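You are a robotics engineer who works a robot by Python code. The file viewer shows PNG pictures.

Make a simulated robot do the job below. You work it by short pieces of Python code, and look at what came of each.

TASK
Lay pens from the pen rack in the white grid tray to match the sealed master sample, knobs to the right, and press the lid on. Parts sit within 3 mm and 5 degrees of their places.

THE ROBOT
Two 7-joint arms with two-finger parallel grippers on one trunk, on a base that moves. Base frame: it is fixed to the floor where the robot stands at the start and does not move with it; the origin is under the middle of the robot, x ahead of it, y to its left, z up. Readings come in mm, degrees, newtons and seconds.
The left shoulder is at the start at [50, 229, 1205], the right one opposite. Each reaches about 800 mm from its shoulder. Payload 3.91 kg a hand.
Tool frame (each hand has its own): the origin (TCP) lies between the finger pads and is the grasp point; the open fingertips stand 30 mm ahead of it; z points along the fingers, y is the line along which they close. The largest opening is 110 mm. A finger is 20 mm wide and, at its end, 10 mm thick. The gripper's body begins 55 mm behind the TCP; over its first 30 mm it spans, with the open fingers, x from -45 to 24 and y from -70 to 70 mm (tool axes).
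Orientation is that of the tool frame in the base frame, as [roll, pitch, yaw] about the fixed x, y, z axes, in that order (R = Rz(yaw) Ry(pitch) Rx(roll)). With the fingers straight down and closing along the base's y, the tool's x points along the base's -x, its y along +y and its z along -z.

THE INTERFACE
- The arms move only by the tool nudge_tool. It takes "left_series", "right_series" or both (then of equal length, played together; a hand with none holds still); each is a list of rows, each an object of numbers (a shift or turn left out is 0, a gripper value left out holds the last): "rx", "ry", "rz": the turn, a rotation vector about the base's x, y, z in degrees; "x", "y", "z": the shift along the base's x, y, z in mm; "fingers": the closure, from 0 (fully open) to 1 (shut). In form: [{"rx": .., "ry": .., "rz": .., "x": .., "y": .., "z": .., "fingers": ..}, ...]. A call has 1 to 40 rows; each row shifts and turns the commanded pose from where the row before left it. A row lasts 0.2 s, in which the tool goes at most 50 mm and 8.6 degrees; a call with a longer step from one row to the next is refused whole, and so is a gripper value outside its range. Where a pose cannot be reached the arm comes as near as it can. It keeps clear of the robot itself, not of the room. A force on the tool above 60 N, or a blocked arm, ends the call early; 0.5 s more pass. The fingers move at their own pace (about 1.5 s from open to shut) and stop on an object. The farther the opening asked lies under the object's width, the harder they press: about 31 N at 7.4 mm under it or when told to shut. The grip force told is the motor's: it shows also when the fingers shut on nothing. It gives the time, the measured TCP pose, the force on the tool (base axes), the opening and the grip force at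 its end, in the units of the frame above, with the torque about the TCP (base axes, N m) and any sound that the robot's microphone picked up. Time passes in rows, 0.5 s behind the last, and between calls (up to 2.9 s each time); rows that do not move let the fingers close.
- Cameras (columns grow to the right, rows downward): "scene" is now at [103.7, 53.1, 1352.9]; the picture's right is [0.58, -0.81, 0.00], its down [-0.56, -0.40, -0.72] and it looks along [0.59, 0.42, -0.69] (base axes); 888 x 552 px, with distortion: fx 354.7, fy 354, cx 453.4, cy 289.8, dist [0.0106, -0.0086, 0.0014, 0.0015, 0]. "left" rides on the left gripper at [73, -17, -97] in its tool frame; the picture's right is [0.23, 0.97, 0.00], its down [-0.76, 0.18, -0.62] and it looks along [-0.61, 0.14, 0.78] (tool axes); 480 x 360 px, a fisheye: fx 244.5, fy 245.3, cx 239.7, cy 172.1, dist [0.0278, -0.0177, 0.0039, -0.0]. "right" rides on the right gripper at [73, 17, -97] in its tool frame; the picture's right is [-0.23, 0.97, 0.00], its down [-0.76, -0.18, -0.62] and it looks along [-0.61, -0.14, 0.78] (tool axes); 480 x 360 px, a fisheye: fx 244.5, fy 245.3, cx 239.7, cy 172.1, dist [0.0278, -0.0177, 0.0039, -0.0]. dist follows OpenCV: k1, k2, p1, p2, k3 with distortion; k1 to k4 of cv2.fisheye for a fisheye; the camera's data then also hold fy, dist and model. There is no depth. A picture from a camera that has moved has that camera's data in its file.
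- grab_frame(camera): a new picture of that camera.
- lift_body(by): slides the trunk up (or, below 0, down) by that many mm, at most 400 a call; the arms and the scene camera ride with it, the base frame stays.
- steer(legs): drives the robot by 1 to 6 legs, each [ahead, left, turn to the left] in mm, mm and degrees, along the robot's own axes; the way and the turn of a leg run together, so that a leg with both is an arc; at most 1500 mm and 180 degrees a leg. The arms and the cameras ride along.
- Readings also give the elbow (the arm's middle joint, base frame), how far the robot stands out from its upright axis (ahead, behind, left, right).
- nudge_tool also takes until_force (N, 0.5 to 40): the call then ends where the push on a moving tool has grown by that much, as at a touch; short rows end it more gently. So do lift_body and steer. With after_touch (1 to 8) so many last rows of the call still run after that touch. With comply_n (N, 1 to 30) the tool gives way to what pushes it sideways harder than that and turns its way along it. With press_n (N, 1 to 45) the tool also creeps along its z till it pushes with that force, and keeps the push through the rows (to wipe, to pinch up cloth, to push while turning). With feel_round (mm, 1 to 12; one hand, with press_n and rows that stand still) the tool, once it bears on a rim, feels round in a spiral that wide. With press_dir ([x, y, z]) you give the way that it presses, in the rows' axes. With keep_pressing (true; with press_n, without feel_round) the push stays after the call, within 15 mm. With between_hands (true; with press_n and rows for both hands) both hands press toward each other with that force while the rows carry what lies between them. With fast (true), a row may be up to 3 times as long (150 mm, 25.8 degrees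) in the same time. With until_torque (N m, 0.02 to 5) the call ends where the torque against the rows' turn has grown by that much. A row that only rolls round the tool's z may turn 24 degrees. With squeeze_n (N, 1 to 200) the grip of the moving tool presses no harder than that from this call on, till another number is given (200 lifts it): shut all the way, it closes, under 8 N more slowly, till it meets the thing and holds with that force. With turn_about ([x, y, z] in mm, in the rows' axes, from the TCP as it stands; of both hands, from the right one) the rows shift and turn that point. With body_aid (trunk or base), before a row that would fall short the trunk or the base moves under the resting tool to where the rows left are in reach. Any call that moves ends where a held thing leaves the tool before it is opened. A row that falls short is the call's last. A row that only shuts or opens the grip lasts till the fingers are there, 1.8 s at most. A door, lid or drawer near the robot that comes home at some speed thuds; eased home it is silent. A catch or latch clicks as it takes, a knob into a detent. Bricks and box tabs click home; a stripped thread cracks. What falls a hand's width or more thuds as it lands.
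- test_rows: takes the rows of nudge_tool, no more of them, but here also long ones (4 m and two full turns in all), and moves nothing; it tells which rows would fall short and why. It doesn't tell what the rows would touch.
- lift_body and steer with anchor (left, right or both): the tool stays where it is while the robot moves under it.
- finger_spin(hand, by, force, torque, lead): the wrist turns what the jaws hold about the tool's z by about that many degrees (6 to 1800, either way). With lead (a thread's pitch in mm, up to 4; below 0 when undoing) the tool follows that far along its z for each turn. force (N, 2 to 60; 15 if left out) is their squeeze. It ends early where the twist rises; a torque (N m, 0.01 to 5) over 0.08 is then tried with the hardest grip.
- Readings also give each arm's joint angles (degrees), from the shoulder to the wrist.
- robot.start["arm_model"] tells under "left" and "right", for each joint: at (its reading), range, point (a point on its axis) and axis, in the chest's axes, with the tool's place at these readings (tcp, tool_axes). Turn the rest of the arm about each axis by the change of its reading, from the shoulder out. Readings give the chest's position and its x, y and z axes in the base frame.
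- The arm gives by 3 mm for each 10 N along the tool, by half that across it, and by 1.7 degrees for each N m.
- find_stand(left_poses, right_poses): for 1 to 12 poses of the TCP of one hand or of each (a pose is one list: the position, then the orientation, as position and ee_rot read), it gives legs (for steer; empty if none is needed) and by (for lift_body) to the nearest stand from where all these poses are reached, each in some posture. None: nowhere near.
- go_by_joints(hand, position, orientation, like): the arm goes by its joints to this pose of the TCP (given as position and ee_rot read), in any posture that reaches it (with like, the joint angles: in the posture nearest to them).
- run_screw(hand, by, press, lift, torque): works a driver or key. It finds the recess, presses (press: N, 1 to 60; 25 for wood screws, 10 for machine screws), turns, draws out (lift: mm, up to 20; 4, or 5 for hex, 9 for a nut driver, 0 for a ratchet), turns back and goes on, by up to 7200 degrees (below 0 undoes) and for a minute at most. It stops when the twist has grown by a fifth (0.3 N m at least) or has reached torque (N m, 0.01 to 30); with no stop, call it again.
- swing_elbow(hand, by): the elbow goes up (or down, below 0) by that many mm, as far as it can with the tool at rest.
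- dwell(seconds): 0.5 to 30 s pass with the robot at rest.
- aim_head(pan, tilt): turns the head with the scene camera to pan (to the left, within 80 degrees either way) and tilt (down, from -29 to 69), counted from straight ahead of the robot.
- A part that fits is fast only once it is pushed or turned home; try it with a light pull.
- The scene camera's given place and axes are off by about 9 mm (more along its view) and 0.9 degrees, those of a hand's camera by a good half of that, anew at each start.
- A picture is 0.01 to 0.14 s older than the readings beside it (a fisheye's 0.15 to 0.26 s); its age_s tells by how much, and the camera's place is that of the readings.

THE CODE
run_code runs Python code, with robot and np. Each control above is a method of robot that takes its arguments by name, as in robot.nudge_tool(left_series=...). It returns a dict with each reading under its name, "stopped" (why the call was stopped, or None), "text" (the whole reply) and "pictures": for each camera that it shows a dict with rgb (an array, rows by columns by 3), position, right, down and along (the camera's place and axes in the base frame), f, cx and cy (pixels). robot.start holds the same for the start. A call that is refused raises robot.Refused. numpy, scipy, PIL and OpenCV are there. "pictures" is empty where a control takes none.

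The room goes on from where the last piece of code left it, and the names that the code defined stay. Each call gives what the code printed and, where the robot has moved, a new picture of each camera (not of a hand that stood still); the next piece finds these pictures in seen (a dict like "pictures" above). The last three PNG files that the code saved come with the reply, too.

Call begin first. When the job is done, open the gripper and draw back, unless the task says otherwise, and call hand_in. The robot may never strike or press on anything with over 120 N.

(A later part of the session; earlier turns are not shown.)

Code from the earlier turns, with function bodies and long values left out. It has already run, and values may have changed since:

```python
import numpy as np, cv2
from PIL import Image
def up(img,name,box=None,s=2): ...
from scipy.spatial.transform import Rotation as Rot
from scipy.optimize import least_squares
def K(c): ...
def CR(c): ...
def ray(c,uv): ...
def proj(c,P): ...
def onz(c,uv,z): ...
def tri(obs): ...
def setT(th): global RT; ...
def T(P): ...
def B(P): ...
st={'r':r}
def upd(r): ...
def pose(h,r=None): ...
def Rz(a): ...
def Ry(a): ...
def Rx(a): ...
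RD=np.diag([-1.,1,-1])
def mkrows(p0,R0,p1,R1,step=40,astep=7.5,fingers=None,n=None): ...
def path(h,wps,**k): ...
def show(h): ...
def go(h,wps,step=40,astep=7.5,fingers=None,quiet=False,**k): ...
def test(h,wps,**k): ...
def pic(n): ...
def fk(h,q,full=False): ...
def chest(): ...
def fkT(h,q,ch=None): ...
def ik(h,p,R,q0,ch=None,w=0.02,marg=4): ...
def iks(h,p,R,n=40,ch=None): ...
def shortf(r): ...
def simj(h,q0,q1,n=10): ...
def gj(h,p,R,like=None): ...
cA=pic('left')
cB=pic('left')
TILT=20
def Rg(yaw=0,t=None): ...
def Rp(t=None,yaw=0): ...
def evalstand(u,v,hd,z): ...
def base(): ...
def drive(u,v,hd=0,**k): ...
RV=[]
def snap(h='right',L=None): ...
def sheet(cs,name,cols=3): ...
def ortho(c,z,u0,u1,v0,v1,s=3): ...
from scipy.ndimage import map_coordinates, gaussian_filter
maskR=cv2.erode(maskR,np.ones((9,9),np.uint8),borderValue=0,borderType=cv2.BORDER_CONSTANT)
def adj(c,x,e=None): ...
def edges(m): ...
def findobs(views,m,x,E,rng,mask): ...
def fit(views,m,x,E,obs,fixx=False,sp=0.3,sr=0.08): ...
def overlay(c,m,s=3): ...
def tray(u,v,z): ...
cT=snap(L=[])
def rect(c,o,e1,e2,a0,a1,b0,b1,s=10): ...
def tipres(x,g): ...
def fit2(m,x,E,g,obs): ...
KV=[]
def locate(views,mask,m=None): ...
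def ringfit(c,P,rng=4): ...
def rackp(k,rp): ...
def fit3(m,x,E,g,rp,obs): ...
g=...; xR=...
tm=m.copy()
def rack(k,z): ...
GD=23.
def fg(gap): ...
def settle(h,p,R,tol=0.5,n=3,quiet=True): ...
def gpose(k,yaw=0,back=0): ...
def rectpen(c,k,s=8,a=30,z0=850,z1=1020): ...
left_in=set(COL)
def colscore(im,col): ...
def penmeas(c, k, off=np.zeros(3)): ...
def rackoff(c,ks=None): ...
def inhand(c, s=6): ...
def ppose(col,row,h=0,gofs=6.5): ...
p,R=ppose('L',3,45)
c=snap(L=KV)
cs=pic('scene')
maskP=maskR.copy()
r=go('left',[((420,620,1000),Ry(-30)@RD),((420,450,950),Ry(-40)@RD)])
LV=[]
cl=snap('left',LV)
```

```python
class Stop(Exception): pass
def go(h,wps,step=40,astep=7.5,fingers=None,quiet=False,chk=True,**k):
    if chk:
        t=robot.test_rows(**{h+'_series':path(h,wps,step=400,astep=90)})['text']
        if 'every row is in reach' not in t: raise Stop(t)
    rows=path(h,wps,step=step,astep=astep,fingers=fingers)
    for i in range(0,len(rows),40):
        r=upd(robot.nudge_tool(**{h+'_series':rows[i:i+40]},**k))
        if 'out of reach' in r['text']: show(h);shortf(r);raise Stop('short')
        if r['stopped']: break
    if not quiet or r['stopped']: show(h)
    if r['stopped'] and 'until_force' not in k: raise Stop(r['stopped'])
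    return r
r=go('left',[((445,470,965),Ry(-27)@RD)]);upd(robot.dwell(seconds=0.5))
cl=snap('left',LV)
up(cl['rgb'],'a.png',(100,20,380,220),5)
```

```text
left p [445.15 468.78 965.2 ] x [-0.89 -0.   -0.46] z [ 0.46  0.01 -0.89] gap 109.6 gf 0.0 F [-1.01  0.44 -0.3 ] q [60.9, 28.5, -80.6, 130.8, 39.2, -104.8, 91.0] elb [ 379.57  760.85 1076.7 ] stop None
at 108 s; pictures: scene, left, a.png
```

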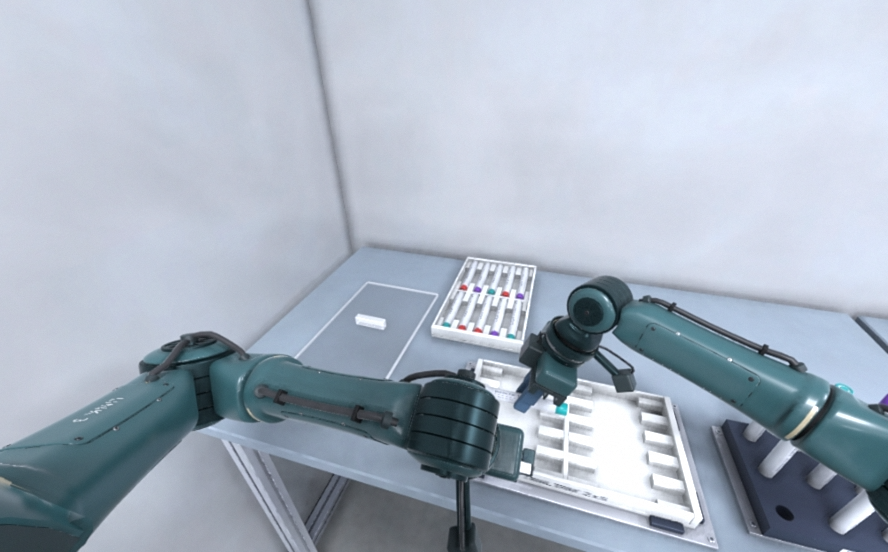

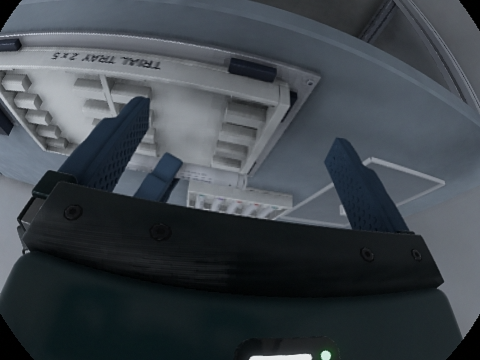

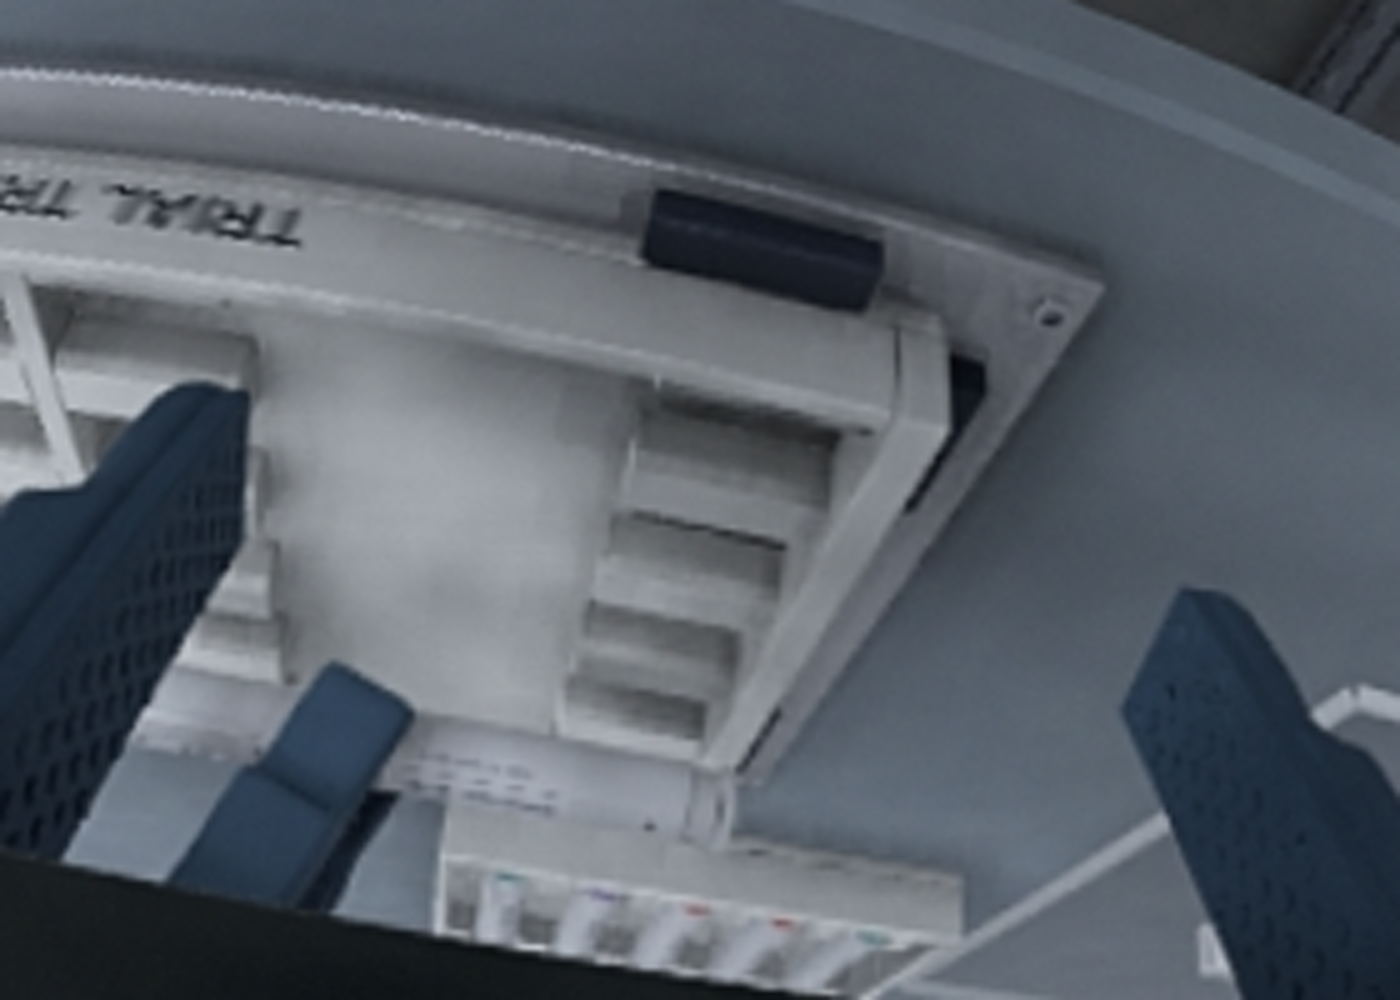

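```python
r=go('left',[((445,415,965),Ry(-27)@RD)]);upd(robot.dwell(seconds=0.5))
cl=snap('left',LV)
maskL=np.ones((360,480),np.uint8)
cv2.fillPoly(maskL,[np.array([(135,95),(152,95),(152,130),(108,195),(30,195),(70,150),(100,118)]),np.array([(335,135),(350,137),(380,172),(420,235),(350,230),(322,162)]),np.array([(0,200),(57,180),(250,213),(425,232),(479,250),(479,359),(0,359)])],0)
maskL[cl['rgb'].max(2)<6]=0
maskL=cv2.erode(maskL,np.ones((9,9),np.uint8),borderValue=0,borderType=cv2.BORDER_CONSTANT)
def fitcam(views,mask,x,rngs=(6,4,3,2,1.5),extra=None):
    Z=np.zeros((len(views),6));P=edges(tm)[0]
    for rng in rngs:
        obs=findobs(views,tm,x,Z,rng,mask);I=obs[:,0].astype(int);J=obs[:,1].astype(int)
        def f(z):
            res=np.zeros(len(obs))
            for i in range(len(views)):
                s=I==i
                if s.any(): res[s]=((proj(adj(views[i],z),P[J[s]])-obs[s,2:4])*obs[s,4:6]).sum(1)
            return np.r_[np.sign(res)*np.sqrt(np.log1p((res/.5)**2)),z/[4,4,4,.5,.5,.5]]
        s=least_squares(f,x);x=s.x
    print(x,len(obs),np.median(abs(s.fun))*.5);return x
xL=fitcam([cA,cB]+LV,maskL,np.zeros(6))
Image.fromarray(overlay(adj(cl,xL),tm,4)[:900,300:1700]).save('a.png')
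p,R=pose('right');a=R@np.array([np.cos(np.radians(TILT)),0,-np.sin(np.radians(TILT))]);G=p+R[:,2]*GD;print(G,a)
c=adj(cl,xL);d=G-T(c['position']);d-=a*(d@a);d/=np.linalg.norm(d);e2=np.cross(a,d)
im=rect(c,G,a,e2,-100,90,-25,25,8)
for x in range(-100,90,10): cv2.line(im,((x+100)*8,0),((x+100)*8,60),(255,0,0),1);cv2.putText(im,str(x),((x+100)*8-10,75),0,.45,(255,0,0))
for y in(-9,9): cv2.line(im,(0,(25+y)*8),(100,(25+y)*8),(0,255,0),1);cv2.line(im,(1420,(25+y)*8),(1520,(25+y)*8),(0,255,0),1)
Image.fromarray(im).save('b.png')
```

```text
left p [442.93 414.02 964.7 ] x [-0.89  0.   -0.46] z [ 0.46  0.   -0.89] gap 109.6 gf 0.1 F [0.36 0.83 0.5 ] q [68.1, 17.8, -86.5, 124.0, 43.5, -104.3, 98.5] elb [ 411.1   706.47 1095.8 ] stop None
[-4.77  5.09  3.16  0.21  0.65  0.46] 82 0.3111310662323305
[580.55 415.38 916.76] [-0.02 -1.    0.  ]
at 109 s; pictures: scene, left, a.png, b.png
```

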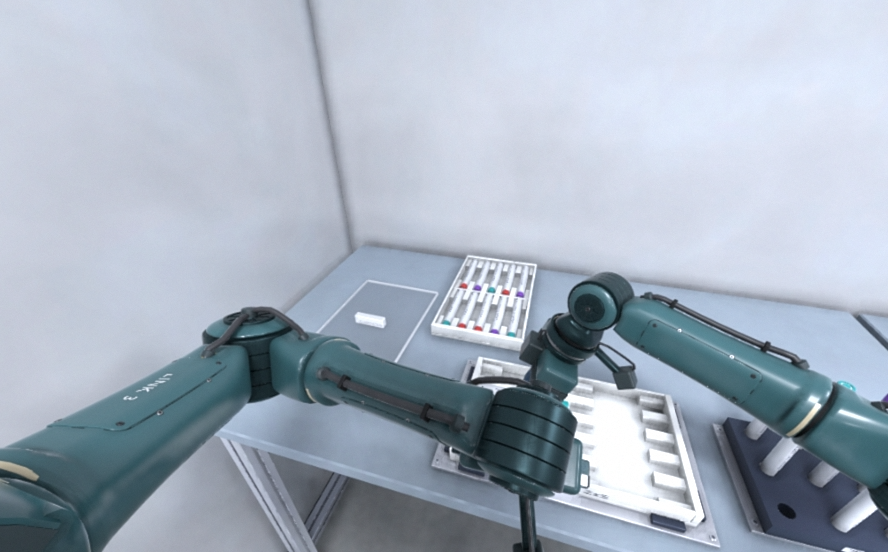

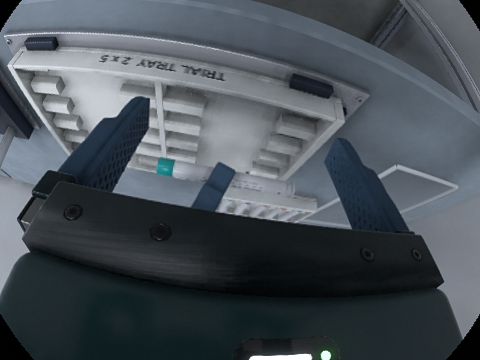

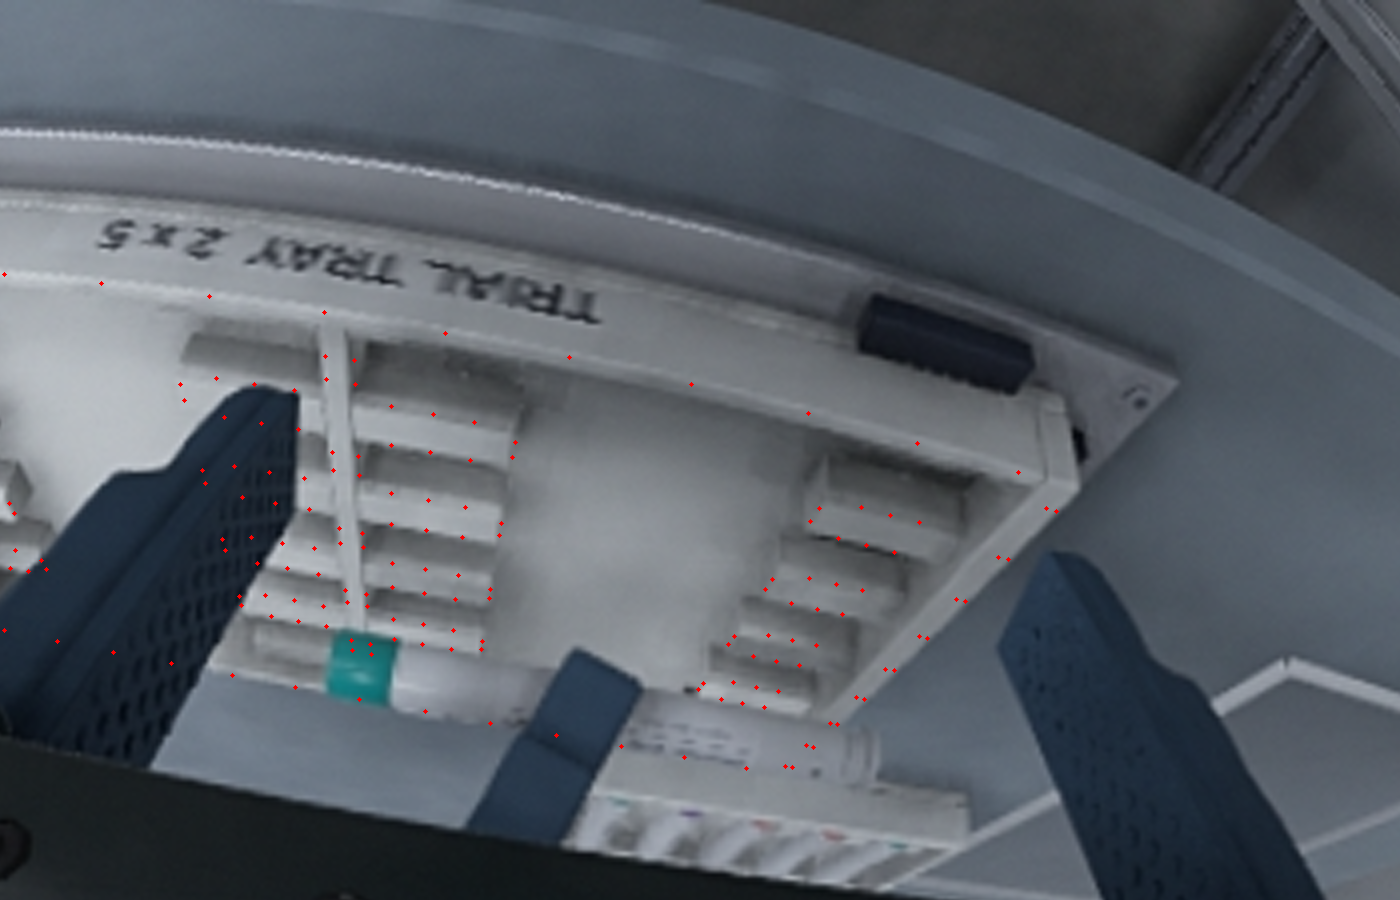

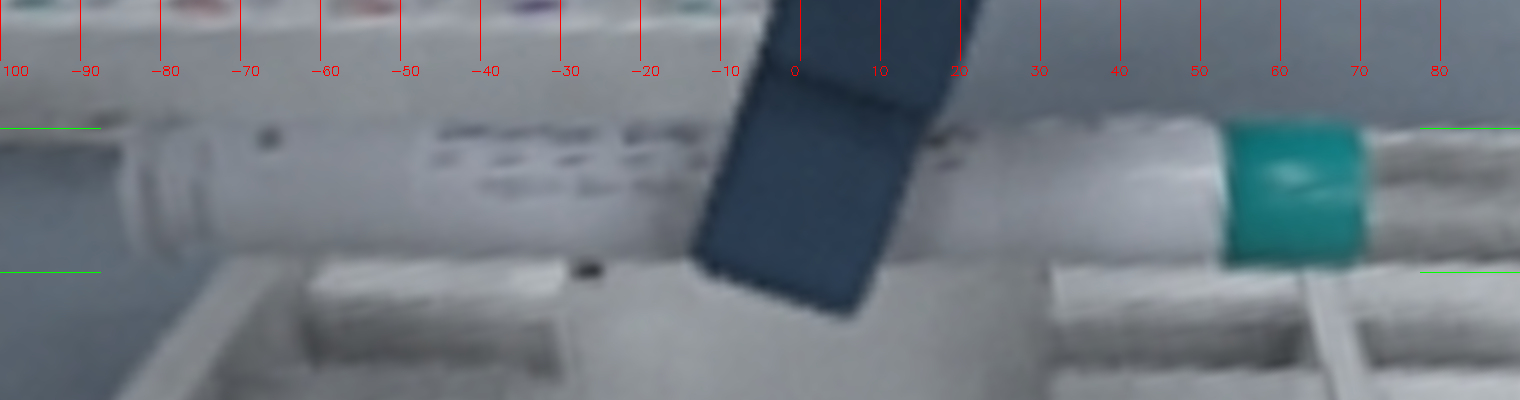

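```python
r=go('left',[((480,560,1020),Ry(-20)@RD),((585,630,1027),Ry(-20)@RD)])
def findobs(views,m,x,E,rng,mask):
    P,N,H=edges(m);obs=[];endf=(abs(T(N)[:,1])>.9)&(H==14)
    for i,c in enumerate(views):
        d=adj(c,x,E[i]);g=gaussian_filter(c['rgb'].astype(float)[...,0],0.6)
        mk=mask.copy()
        f=c['rgb'].astype(float);sat=((f.max(2)-f.min(2))/(f.max(2)+10)>.3).astype(np.uint8)
        mk[cv2.dilate(sat,np.ones((7,7),np.uint8))>0]=0
        uv=proj(d,P);Tn=np.cross(N,[0,0,1]);t=proj(d,P+Tn)-uv;t/=np.linalg.norm(t,axis=1)[:,None]
        n=np.c_[t[:,1],-t[:,0]];sc=((proj(d,P+N)-uv)*n).sum(1);n*=np.sign(sc)[:,None];sc=abs(sc)
        side=((proj(d,P-[0,0,12])-uv)*n).sum(1)
        hid=(((d['position']-P)*N).sum(1)<-3)|(endf&(side>5))
        for j in range(len(P)):
            if not hid[j] or sc[j]<0.45: continue
            a,b=np.round(uv[j]).astype(int)
            if not(0<=a<480 and 0<=b<360) or not mk[b,a]: continue
            R_=max(1.5,rng*sc[j]);s=np.arange(-R_,R_+.01,.1)
            pr=np.mean([map_coordinates(g,(uv[j]+t[j]*k+s[:,None]*n[j])[:,::-1].T,order=3,prefilter=False) for k in(-1,0,1)],0)
            gr=-np.gradient(pr,.1);k=gr.argmax()
            if gr[k]>4 and 0<k<len(s)-1: obs.append((i,j,*(uv[j]+s[k]*n[j]),*n[j]))
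    return np.array(obs)
maskP=maskR.copy();cv2.fillPoly(maskP,[np.array([(188,15),(243,12),(268,108),(290,110),(325,215),(172,232),(192,150),(205,118),(213,112)])],0)
def nud(h,d,rv=(0,0,0),n=1,still=1,**k):
    d=B(d)/n;rv=B(rv)/n
    rows=[dict(x=float(d[0]),y=float(d[1]),z=float(d[2]),rx=float(rv[0]),ry=float(rv[1]),rz=float(rv[2])) for _ in range(n)]+[{'x':0.}]*still
    return upd(robot.nudge_tool(**{h+'_series':rows},**k))
def align(col,row,h,gofs,n=3,tol=0.45):
    for i in range(n+1):
        c=snap(L=[]);mm=locate([c],maskP)
        p,R=c['tool'];G=p+R[:,2]*GD;a=R@np.array([np.cos(np.radians(TILT)),0,-np.sin(np.radians(TILT))])
        Gt=Rz(mm[2])@np.array([(row-3)*36,(80.35 if col=='L' else -80.35)-gofs,0])+[mm[0],mm[1],872.6+h+mm[5]-tm[5]]
        e=Gt-G;rv=Rot.from_matrix(Rp(yaw=mm[2])@R.T).as_rotvec(degrees=True)
        print('  err',e,'rot',rv)
        if (np.abs(e[:2]).max()<tol and abs(rv[2])<.35) or i==n: break
        nud('right',e*[.8,.8,.5],rv*.6,still=2)
    return c,mm,e
p,R=ppose('L',3,26,6.7);r=go('right',[(p,R)],step=10)
c,mm,e=align('L',3,26,6.7)
Image.fromarray(overlay(adj(c,xR),mm,3)[:750]).save('a.png')
```

```text
left p [ 587.79  631.06 1028.  ] x [-0.94  0.   -0.34] z [ 0.34 -0.   -0.94] gap 109.6 gf 0.1 F [-0.51 -0.43 -0.3 ] q [73.8, 50.9, -69.3, 107.6, 66.7, -88.5, 52.6] elb [ 333.24  858.2  1153.9 ] stop None
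right p [584.22 406.67 920.9 ] x [-0.02 -0.94 -0.35] z [ 0.    0.35 -0.94] gap 17.7 gf 17.6 F [ 0.21  0.24 -0.8 ] q [66.4, 17.8, -74.3, 79.5, 77.2, -76.0, -31.9] elb [ 409.81   95.84 1090.6 ] stop None
tray offset [-1.05  0.58 -0.11 -0.96] 47 0.19856107022693914
  err [-1.38  0.47 -1.69] rot [-0.3  -0.18 -0.21]
tray offset [ 1.28  0.84  0.1  -0.19] 47 0.19374611333715164
  err [ 0.75  0.51 -1.59] rot [-0.1   0.    0.27]
tray offset [-1.35  0.82 -0.05  0.33] 46 0.1935668752125591
  err [-3.82 -0.75  1.83] rot [-0.1  -0.09  0.18]
tray offset [-0.72  0.38 -0.05 -0.06] 48 0.18484191321205523
  err [ 0.78 -0.75 -0.96] rot [-0.1   0.    0.22]
at 115 s; pictures: scene, right, left, a.png
```

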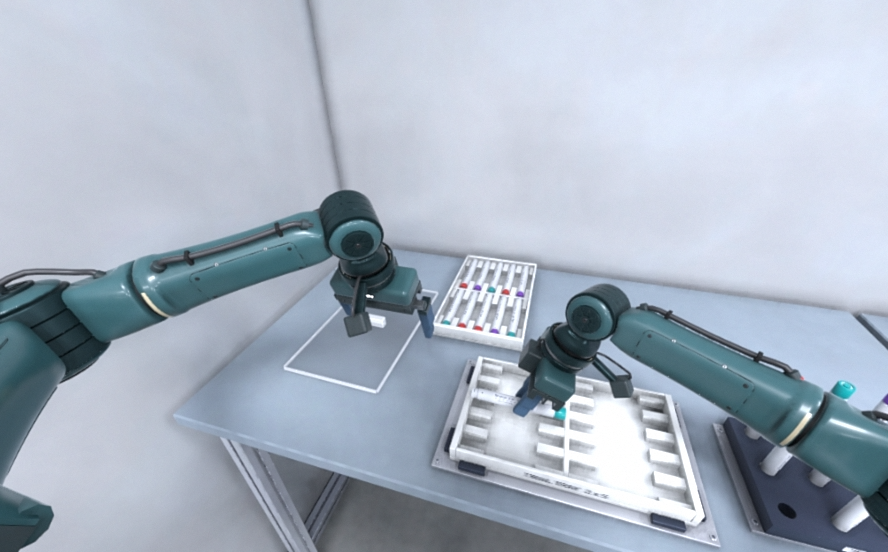

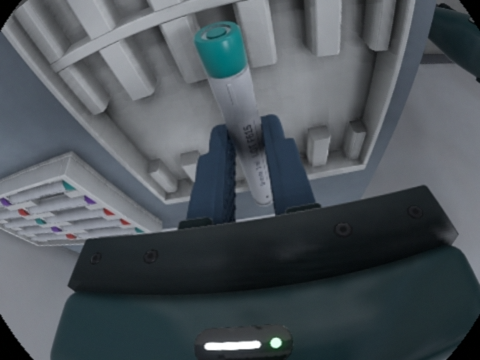

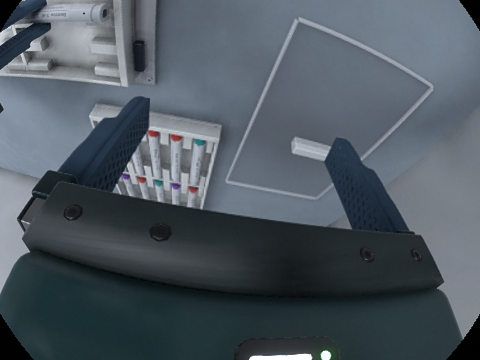

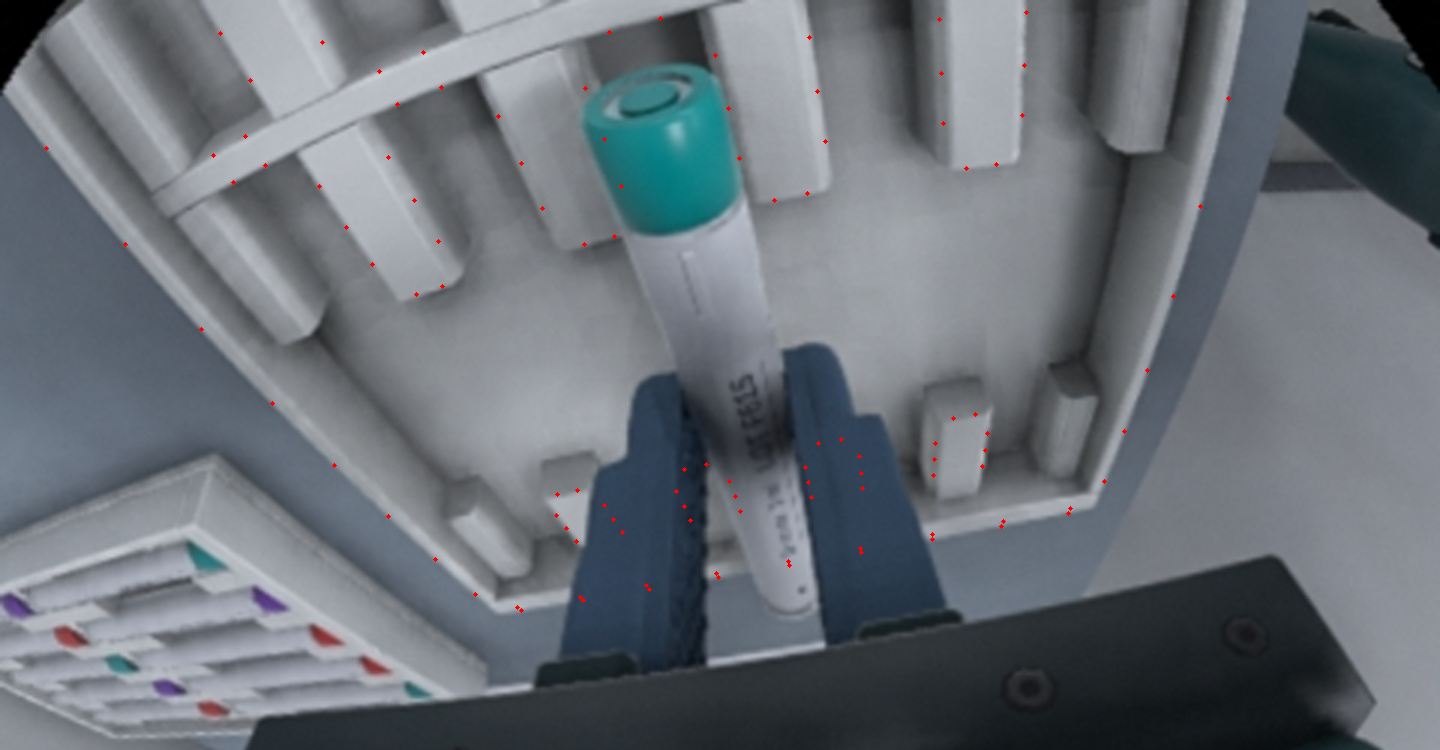

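```python
def meas(col,row,h,gofs,pr=True):
    c=snap(L=[])
    import io,contextlib
    with contextlib.redirect_stdout(io.StringIO()): mm=locate([c],maskP)
    p,R=c['tool'];G=p+R[:,2]*GD
    Gt=Rz(mm[2])@np.array([(row-3)*36,(80.35 if col=='L' else -80.35)-gofs,0])+[mm[0],mm[1],872.6+h+mm[5]-tm[5]]
    e=Gt-G;rv=Rot.from_matrix(Rp(yaw=mm[2])@R.T).as_rotvec(degrees=True)
    if pr: print('t',st['r']['t'],'read',p,'trayoff',(mm-tm)[[0,1,5]],'err',e,'rz',round(rv[2],2),'chest',chest()[0])
    return c,mm,e,rv
for i in range(3):
    meas('L',3,26,6.7);upd(robot.dwell(seconds=1))
for d in[(0,0,0),(0,0,0),(.5,0,0),(.5,0,0),(-.5,0,0),(-.5,0,0)]:
    nud('right',d,still=2);print(d);meas('L',3,26,6.7);upd(robot.dwell(seconds=1));meas('L',3,26,6.7)
```

```text
t 114.7 read [582.19 407.77 921.1 ] trayoff [-0.72  0.36 -0.04] err [ 0.78 -0.77 -0.94] rz 0.21 chest [  81.63  400.9  1205.7 ]
t 115.7 read [582.28 407.73 921.  ] trayoff [-0.23  0.39 -0.17] err [ 1.22 -0.7  -0.97] rz 0.18 chest [  81.63  400.9  1205.7 ]
t 116.7 read [582.28 407.73 921.1 ] trayoff [-0.2   0.39 -0.11] err [ 1.25 -0.7  -1.01] rz 0.09 chest [  81.63  400.9  1205.7 ]
(0, 0, 0)
t 118.4 read [582.28 407.73 921.  ] trayoff [-0.23  0.41 -0.18] err [ 1.22 -0.68 -0.98] rz 0.18 chest [  81.63  400.9  1205.7 ]
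t 119.4 read [582.28 407.73 921.  ] trayoff [-0.24  0.39 -0.16] err [ 1.2  -0.7  -0.96] rz 0.19 chest [  81.63  400.9  1205.7 ]
(0, 0, 0)
t 120.1 read [582.28 407.73 921.  ] trayoff [-0.22  0.39 -0.07] err [ 1.22 -0.7  -0.87] rz 0.19 chest [  81.63  400.9  1205.7 ]
t 121.1 read [582.28 407.73 921.  ] trayoff [-0.22  0.41 -0.1 ] err [ 1.21 -0.68 -0.9 ] rz 0.19 chest [  81.63  400.9  1205.7 ]
(0.5, 0, 0)
t 121.8 read [582.28 407.73 921.  ] trayoff [-0.22  0.41 -0.18] err [ 1.22 -0.69 -0.98] rz 0.19 chest [  81.63  400.9  1205.7 ]
t 122.8 read [582.28 407.73 921.  ] trayoff [-0.22  0.41 -0.19] err [ 1.21 -0.68 -0.99] rz 0.19 chest [  81.63  400.9  1205.7 ]
(0.5, 0, 0)
t 123.5 read [583.33 407.39 920.6 ] trayoff [-0.2   0.33  0.92] err [ 0.36 -0.41  0.52] rz 0.05 chest [  81.63  400.9  1205.7 ]
t 124.5 read [583.23 407.43 920.6 ] trayoff [-0.23  0.25  0.83] err [ 0.42 -0.54  0.43] rz 0.06 chest [  81.63  400.9  1205.7 ]
(-0.5, 0, 0)
t 125.2 read [583.23 407.43 920.5 ] trayoff [-0.18  0.28  0.84] err [ 0.48 -0.5   0.54] rz 0.05 chest [  81.63  400.9  1205.7 ]
t 126.2 read [583.23 407.43 920.6 ] trayoff [-0.22  0.25  0.84] err [ 0.45 -0.54  0.44] rz 0.04 chest [  81.63  400.9  1205.7 ]
(-0.5, 0, 0)
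t 126.9 read [581.73 408.74 921.5 ] trayoff [-1.38  1.18 -0.78] err [ 0.65 -0.91 -2.08] rz 0.16 chest [  81.63  400.9  1205.7 ]
t 127.9 read [581.73 408.74 921.5 ] trayoff [-1.47  1.29 -0.87] err [ 0.58 -0.81 -2.17] rz 0.13 chest [  81.63  400.9  1205.7 ]
at 128 s; pictures: scene
```

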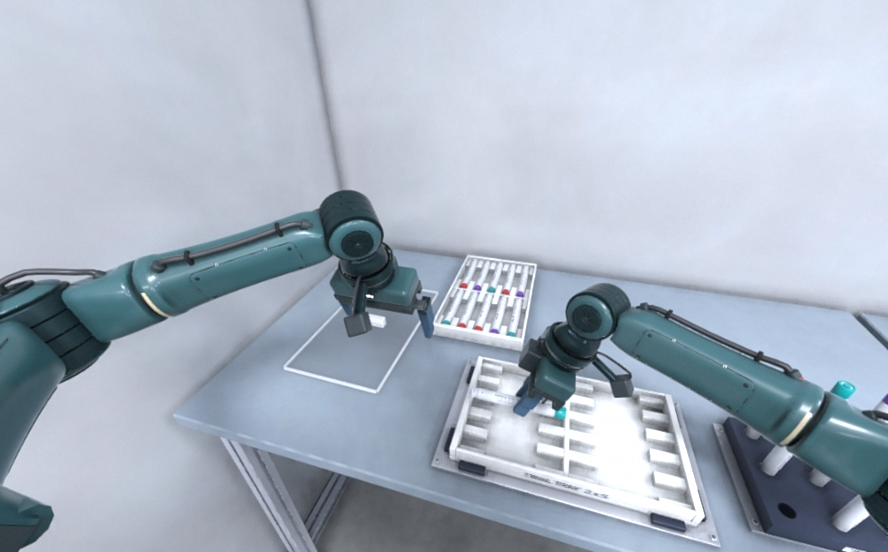

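```python
rel=[]
for c in RV+[cT]+KV:
    p,R=c['tool'];Rc=RT.T@CR(c)
    rel.append(np.r_[R.T@(T(c['position'])-p),Rot.from_matrix(R.T@Rc).as_rotvec(degrees=True)])
rel=np.array(rel);print(rel);print(rel.mean(0),rel.std(0))
```

```text
[[ 74.7   17.38 -97.6  -27.53 -34.54  98.7 ]
 [ 73.88  17.44 -97.58 -27.36 -34.61  98.89]
 [ 74.19  17.82 -96.8  -27.42 -34.4   98.78]
 [ 74.35  17.17 -98.41 -27.19 -34.58  98.53]
 [ 73.49  15.39 -97.34 -27.63 -34.49  98.64]
 [ 72.61  16.57 -98.1  -27.5  -34.44  98.73]
 [ 71.74  17.11 -97.11 -27.44 -34.52  98.71]
 [ 72.96  16.2  -98.79 -27.34 -34.42  99.02]
 [ 73.82  16.68 -98.71 -27.5  -34.6   98.77]
 [ 75.22  17.28 -98.09 -27.44 -34.68  98.85]
 [ 71.74  16.63 -97.09 -27.28 -34.58  98.79]
 [ 70.79  17.07 -98.4  -27.46 -34.5   98.84]
 [ 72.21  16.05 -98.2  -27.42 -34.51  98.72]
 [ 74.16  18.4  -96.65 -27.53 -34.57  98.61]
 [ 74.25  17.85 -98.   -27.38 -34.6   98.72]
 [ 72.72  16.98 -96.98 -27.53 -34.53  98.69]
 [ 71.87  17.03 -98.21 -27.48 -34.38  98.78]
 [ 71.94  16.17 -96.47 -27.5  -34.3   98.81]
 [ 73.66  16.89 -96.66 -27.46 -34.39  98.87]
 [ 73.82  16.61 -98.03 -27.48 -34.45  98.8 ]]
[ 73.21  16.94 -97.66 -27.44 -34.51  98.76] [1.17 0.68 0.71 0.1  0.09 0.1 ]
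at 128 s; pictures: none, as the robot has not moved
```

```python
MT=rel.mean(0)[:3];MR=Rot.from_rotvec(rel.mean(0)[3:],degrees=True).as_matrix()
def toolof(c):
    Rc=RT.T@CR(c);U,_,Vt=np.linalg.svd(Rc);R=U@Vt@MR.T;return T(c['position'])-R@MT,R
for c in RV+[cT]+KV: c['tool0']=c['tool'];c['tool']=toolof(c)
def snap(h='right',L=None):
    r=robot.grab_frame(camera=h);c=dict(r['pictures'][h]);c['tool']=toolof(c) if h=='right' else pose(h);c['base']=base()
    if L is not None: L.append(c)
    return c
print(tipres(xR,g))
c=snap();Image.fromarray(np.hstack([inhand(c,7),inhand(KV[-1],7),inhand(KV[-2],7)])).save('a.png')
for i in range(1): meas('L',3,26,6.7)
```

```text
[-2.03 -1.12 -0.36 -0.94 -0.58 -0.82 -0.17  0.08 -1.11 -0.84 -0.58  0.93]
cam rel: along 110.157889980205 dist 90.99878175858106
cam rel: along 110.15788998020507 dist 90.9987817585809
cam rel: along 110.157889980205 dist 90.9987817585809
t 127.9 read [581.49 408.45 920.66] trayoff [-1.46  1.28 -0.87] err [ 0.82 -0.5  -1.32] rz 0.1 chest [  81.63  400.9  1205.7 ]
at 128 s; pictures: a.png
```

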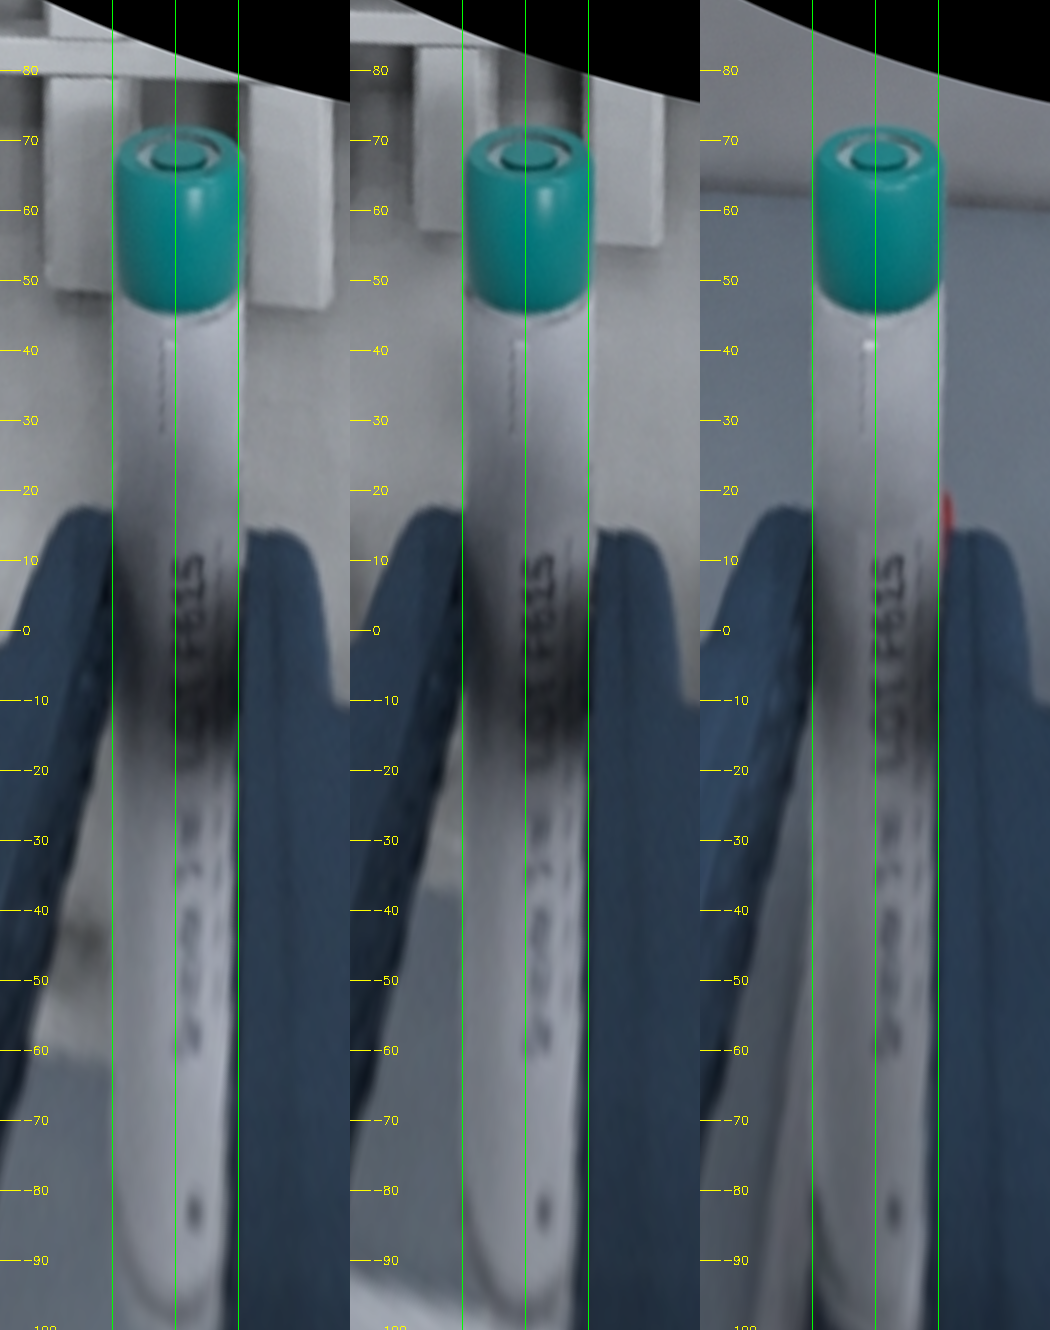

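```python
import io,contextlib
PY=0.6
def meas(col,row,h,gofs,pr=True):
    c=snap()
    with contextlib.redirect_stdout(io.StringIO()) as o: mm=locate([c],maskP)
    p,R=c['tool'];G=p+R[:,2]*GD+R[:,1]*PY
    Gt=Rz(mm[2])@np.array([(row-3)*36,(80.35 if col=='L' else -80.35)-gofs,0])+[mm[0],mm[1],872.6+h+mm[5]-tm[5]]
    e=Gt-G;rv=Rot.from_matrix(Rp(yaw=mm[2])@R.T).as_rotvec(degrees=True)
    if pr: print('  err',e,'rot',rv,o.getvalue().strip())
    if np.abs((mm-tm)[[0,1,5]]).max()>3.5: raise Stop('tray fit far off')
    return c,mm,e,rv
def align(col,row,h,gofs,n=4,tol=0.4):
    for i in range(n+1):
        c,mm,e,rv=meas(col,row,h,gofs)
        if (abs(e[0])<tol and abs(e[1])<tol*1.5 and abs(rv[2])<.35) or i==n: break
        nud('right',e*[.9,.9,.5],rv*[.5,.5,.7],still=3)
    return c,mm,e
c,mm,e=align('L',3,26,7.0)
r=nud('right',(0,0,-10+e[2]),n=5,still=2,until_force=3);show('right')
c,mm,e=align('L',3,16,7.0)
r=nud('right',(0,0,-19+e[2]),n=19,still=0,until_force=3);show('right');upd(robot.dwell(seconds=.5))
c,mm,e,rv=meas('L',3,0,7.0)
```

```text
err [ 1.4  -0.82 -1.32] rot [-0.01 -0.07  0.09] tray offset [-1.48  1.27 -0.1  -0.87] 47 0.27696511078993635
  err [ 0.19 -0.04 -0.25] rot [-0.15 -0.    0.1 ] tray offset [-1.33  0.96 -0.17  0.6 ] 48 0.1971236534252562
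right p [584.26 405.78 909.5 ] x [-0.02 -0.94 -0.34] z [ 0.01  0.34 -0.94] gap 17.7 gf 18.7 F [-0.25 -0.33 -0.5 ] q [65.4, 17.7, -74.8, 79.3, 76.1, -75.1, -31.7] elb [ 407.82   97.03 1084.8 ] stop None
  err [ 0.05 -0.1  -0.09] rot [-0.01  0.02  0.09] tray offset [-0.44  0.69 -0.2  -0.01] 47 0.22469161064670432
right p [583.91 405.72 896.  ] x [-0.02 -0.94 -0.34] z [ 0.01  0.34 -0.94] gap 17.7 gf 18.2 F [ 0.1  -0.26  0.6 ] q [64.0, 17.5, -75.3, 78.3, 75.2, -73.7, -32.6] elb [ 405.06   96.7  1078.2 ] stop stopped in row 18 (right hand): the force on the tool changed by as much as was asked; the commanded pose now lies on the row's line, as far along as the tool got
  err [ 0.47  0.61 -0.84] rot [0.1  0.09 0.2 ] tray offset [-0.59 -0.71 -0.11 -0.14] 49 0.20900924654449102
at 135 s; pictures: scene, right
```

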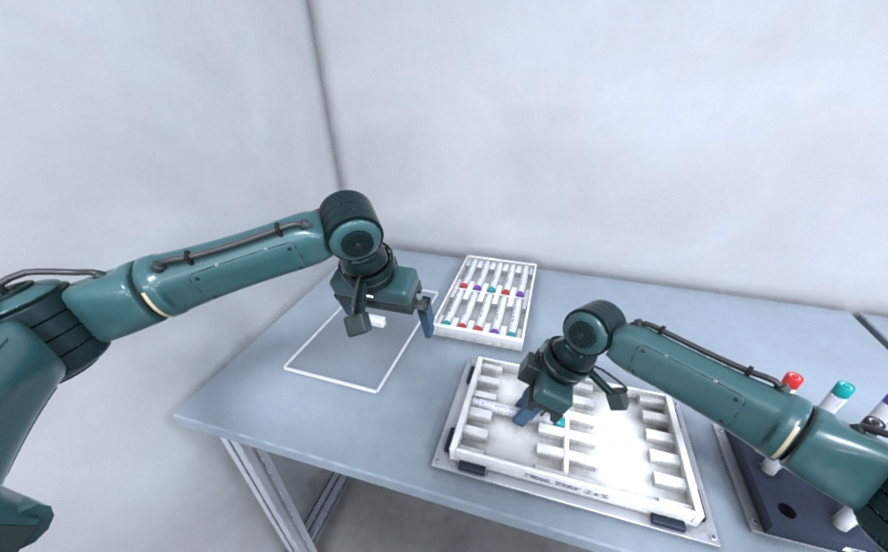

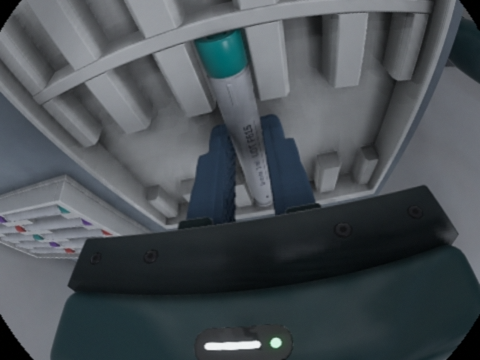

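```python
def release(gap=22):
    r=upd(robot.nudge_tool(right_series=[{'fingers':fg(gap)},{'x':0.},{'x':0.}]));show('right')
    r=nud('right',(0,0,30),n=10,still=0,until_force=6);show('right')
    if r['stopped']: raise Stop('lift')
    r=nud('right',(0,0,40),n=2,still=2);shortf(r)
release()
c=snap();up(c['rgb'],'a.png',(0,0,480,240),3)
```

```text
right p [583.83 405.53 896.  ] x [-0.02 -0.94 -0.34] z [ 0.01  0.34 -0.94] gap 21.5 gf 0.2 F [ 0.37 -0.16  0.4 ] q [64.0, 17.5, -75.3, 78.2, 75.3, -73.8, -32.9] elb [ 404.12   97.55 1078.7 ] stop None
right p [583.77 406.65 925.4 ] x [-0.02 -0.94 -0.34] z [ 0.01  0.34 -0.94] gap 21.5 gf 0.1 F [ 0.33 -0.25  0.4 ] q [66.3, 18.0, -73.8, 80.5, 76.6, -76.9, -31.1] elb [ 408.76   94.44 1088.9 ] stop None
at 139 s; pictures: scene, right, a.png
```

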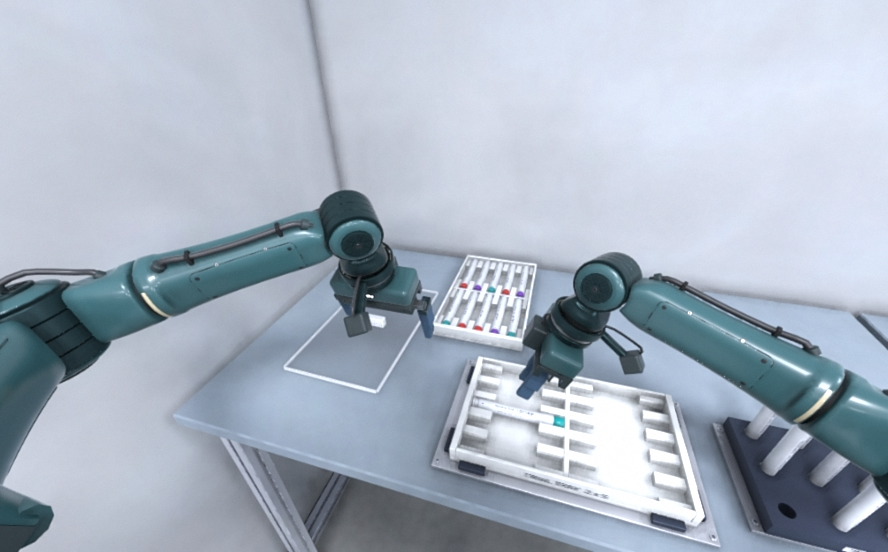

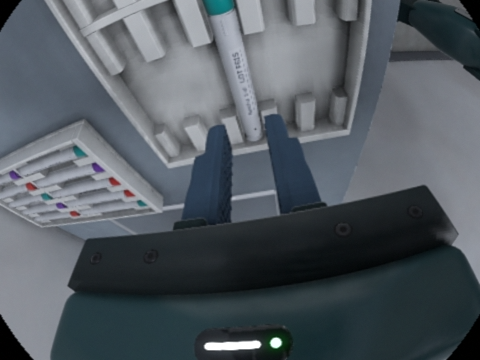

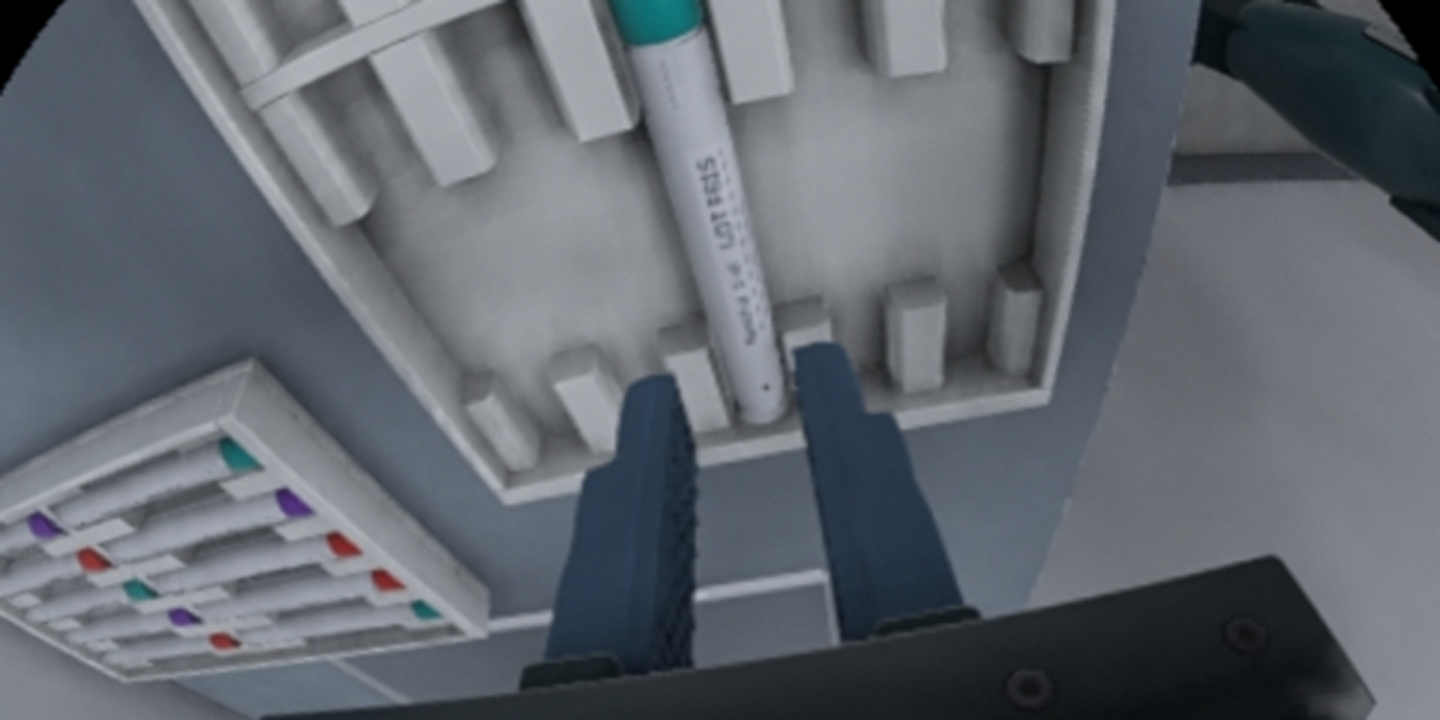

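```python
def boxd(Q,lo,hi): return np.linalg.norm(np.maximum(np.maximum(np.array(lo)-Q,Q-np.array(hi)),0),axis=1)
def clear(p,R,gap,pens):
    best=(1e9,None)
    for k in pens:
        P=np.array([rack(k,z) for z in np.arange(880,1001,4)]);Q=(P-p)@R
        ds={'fin':np.minimum(boxd(Q,(-10,gap/2,-55),(10,gap/2+18,30)),boxd(Q,(-10,-gap/2-18,-55),(10,-gap/2,30))),
            'body':boxd(Q,(-45,-70,-85),(24,70,-55)),'back':boxd(Q,(-52,-70,-150),(45,70,-85)),
            'cam':np.linalg.norm(Q-[80,17,-105],axis=1)-35,'wr':np.linalg.norm(Q-[0,0,-190],axis=1)-60}
        for n,d in ds.items():
            if d.min()-9<best[0]: best=(round(d.min()-9,1),k+n)
    return best
def pathclear(k,yaw,pens,gap=36,back=30):
    o=[q for q in pens if q!=k]
    if not o: return None
    res=[]
    for b in(0,10,20,back):
        p,R=gpose(k,yaw,b);res.append(clear(p,R,gap,o))
    for dz in range(0,170,15):
        p,R=gpose(k,yaw,back);res.append(clear(p+[0,0,dz],R,gap,o))
        p,R=gpose(k,yaw,0);res.append(clear(p+[0,0,dz],R,18,o))
    return min(res,key=lambda a:a[0])
pens=set(left_in)
for k in['F2','F4','M1','B1','M4','B4','B2','B3','M3']:
    print(k,{y:(lambda a:(float(a[0]),a[1]))(pathclear(k,y,pens)) for y in(-90,-75,-60,-45,-30,-20,0,20,30,45,60,75,90) if pathclear(k,y,pens)[0]>4});pens.discard(k)
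def knobmeas(c,col):
    p,R=c['tool'];cc=adj(c,xR);a=R@np.array([np.cos(np.radians(TILT)),0,-np.sin(np.radians(TILT))]);G=p+R[:,2]*GD
    d=G-T(cc['position']);d-=a*(d@a);d/=np.linalg.norm(d);e1=np.cross(d,a);s=10
    im=rect(cc,G,e1,a,-15,15,35,78,s);sc=colscore(im,col);th=np.median(sc[150:250,110:190])*.45
    mk=(sc>th).astype(np.uint8);mk=cv2.morphologyEx(mk,cv2.MORPH_CLOSE,np.ones((25,25),np.uint8))
    n,lab=cv2.connectedComponents(mk);mk=lab==lab[200,150]
    row=mk[170:230].mean(0)>.5;xs=np.where(row)[0];x=(xs[0]+xs[-1])/2;w=(xs[-1]-xs[0])/s
    cl=np.where(mk[:,int(x)-20:int(x)+20].mean(1)>.5)[0]
    return dict(x=round(x/s-15,2),w=w,top=round(78-cl[0]/s,2),bot=round(78-cl[-1]/s,2))
print(knobmeas(KV[-1],'t'),knobmeas(KV[-2],'t'))
```

```text
F2 {-75: (11.6, 'M2fin'), -60: (14.7, 'M2fin'), -45: (22.4, 'F3fin'), -30: (14.7, 'F3fin'), -20: (11.9, 'F3fin'), 0: (12.9, 'F3fin'), 20: (9.4, 'F3fin'), 30: (5.2, 'F3fin')}
F4 {-30: (5.2, 'F3fin'), -20: (9.4, 'F3fin'), 0: (12.9, 'F3fin'), 20: (11.9, 'F3fin'), 30: (14.7, 'F3fin'), 45: (22.4, 'F3fin'), 60: (14.7, 'M4fin'), 75: (11.6, 'M4fin'), 90: (12.9, 'M4fin')}
M1 {-90: (12.9, 'B1fin'), -75: (11.6, 'B1fin'), -60: (14.7, 'B1fin'), -45: (22.4, 'B1fin'), -30: (14.7, 'M2fin'), -20: (11.9, 'M2fin'), 0: (12.9, 'M2fin'), 20: (9.4, 'M2fin')}
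B1 {-90: (39.8, 'B2fin'), -75: (36.9, 'B2fin'), -60: (31.2, 'B2fin'), -45: (22.4, 'B2fin'), -30: (14.7, 'B2fin'), -20: (11.9, 'B2fin')}
M4 {20: (11.9, 'M3fin'), 30: (14.7, 'M3fin'), 45: (22.4, 'B4fin'), 60: (14.7, 'B4fin'), 75: (11.6, 'B4fin'), 90: (12.9, 'B4fin')}
B4 {20: (11.9, 'B3fin'), 30: (14.7, 'B3fin'), 45: (22.4, 'B3fin'), 60: (31.2, 'B3fin'), 75: (36.9, 'B3fin'), 90: (39.8, 'B3fin')}
B2 {-90: (12.9, 'M2fin'), -75: (10.9, 'M2fin'), -60: (5.2, 'M2fin')}
B3 {60: (5.2, 'M3fin'), 75: (10.9, 'M3fin'), 90: (12.9, 'M3fin')}
M3 {60: (5.2, 'F3fin'), 75: (10.9, 'F3fin'), 90: (12.9, 'F3fin')}
{'x': np.float64(0.7), 'w': np.float64(17.2), 'top': np.float64(69.3), 'bot': np.float64(45.6)} {'x': np.float64(0.55), 'w': np.float64(17.5), 'top': np.float64(69.6), 'bot': np.float64(45.6)}
at 139 s; pictures: none, as the robot has not moved
```

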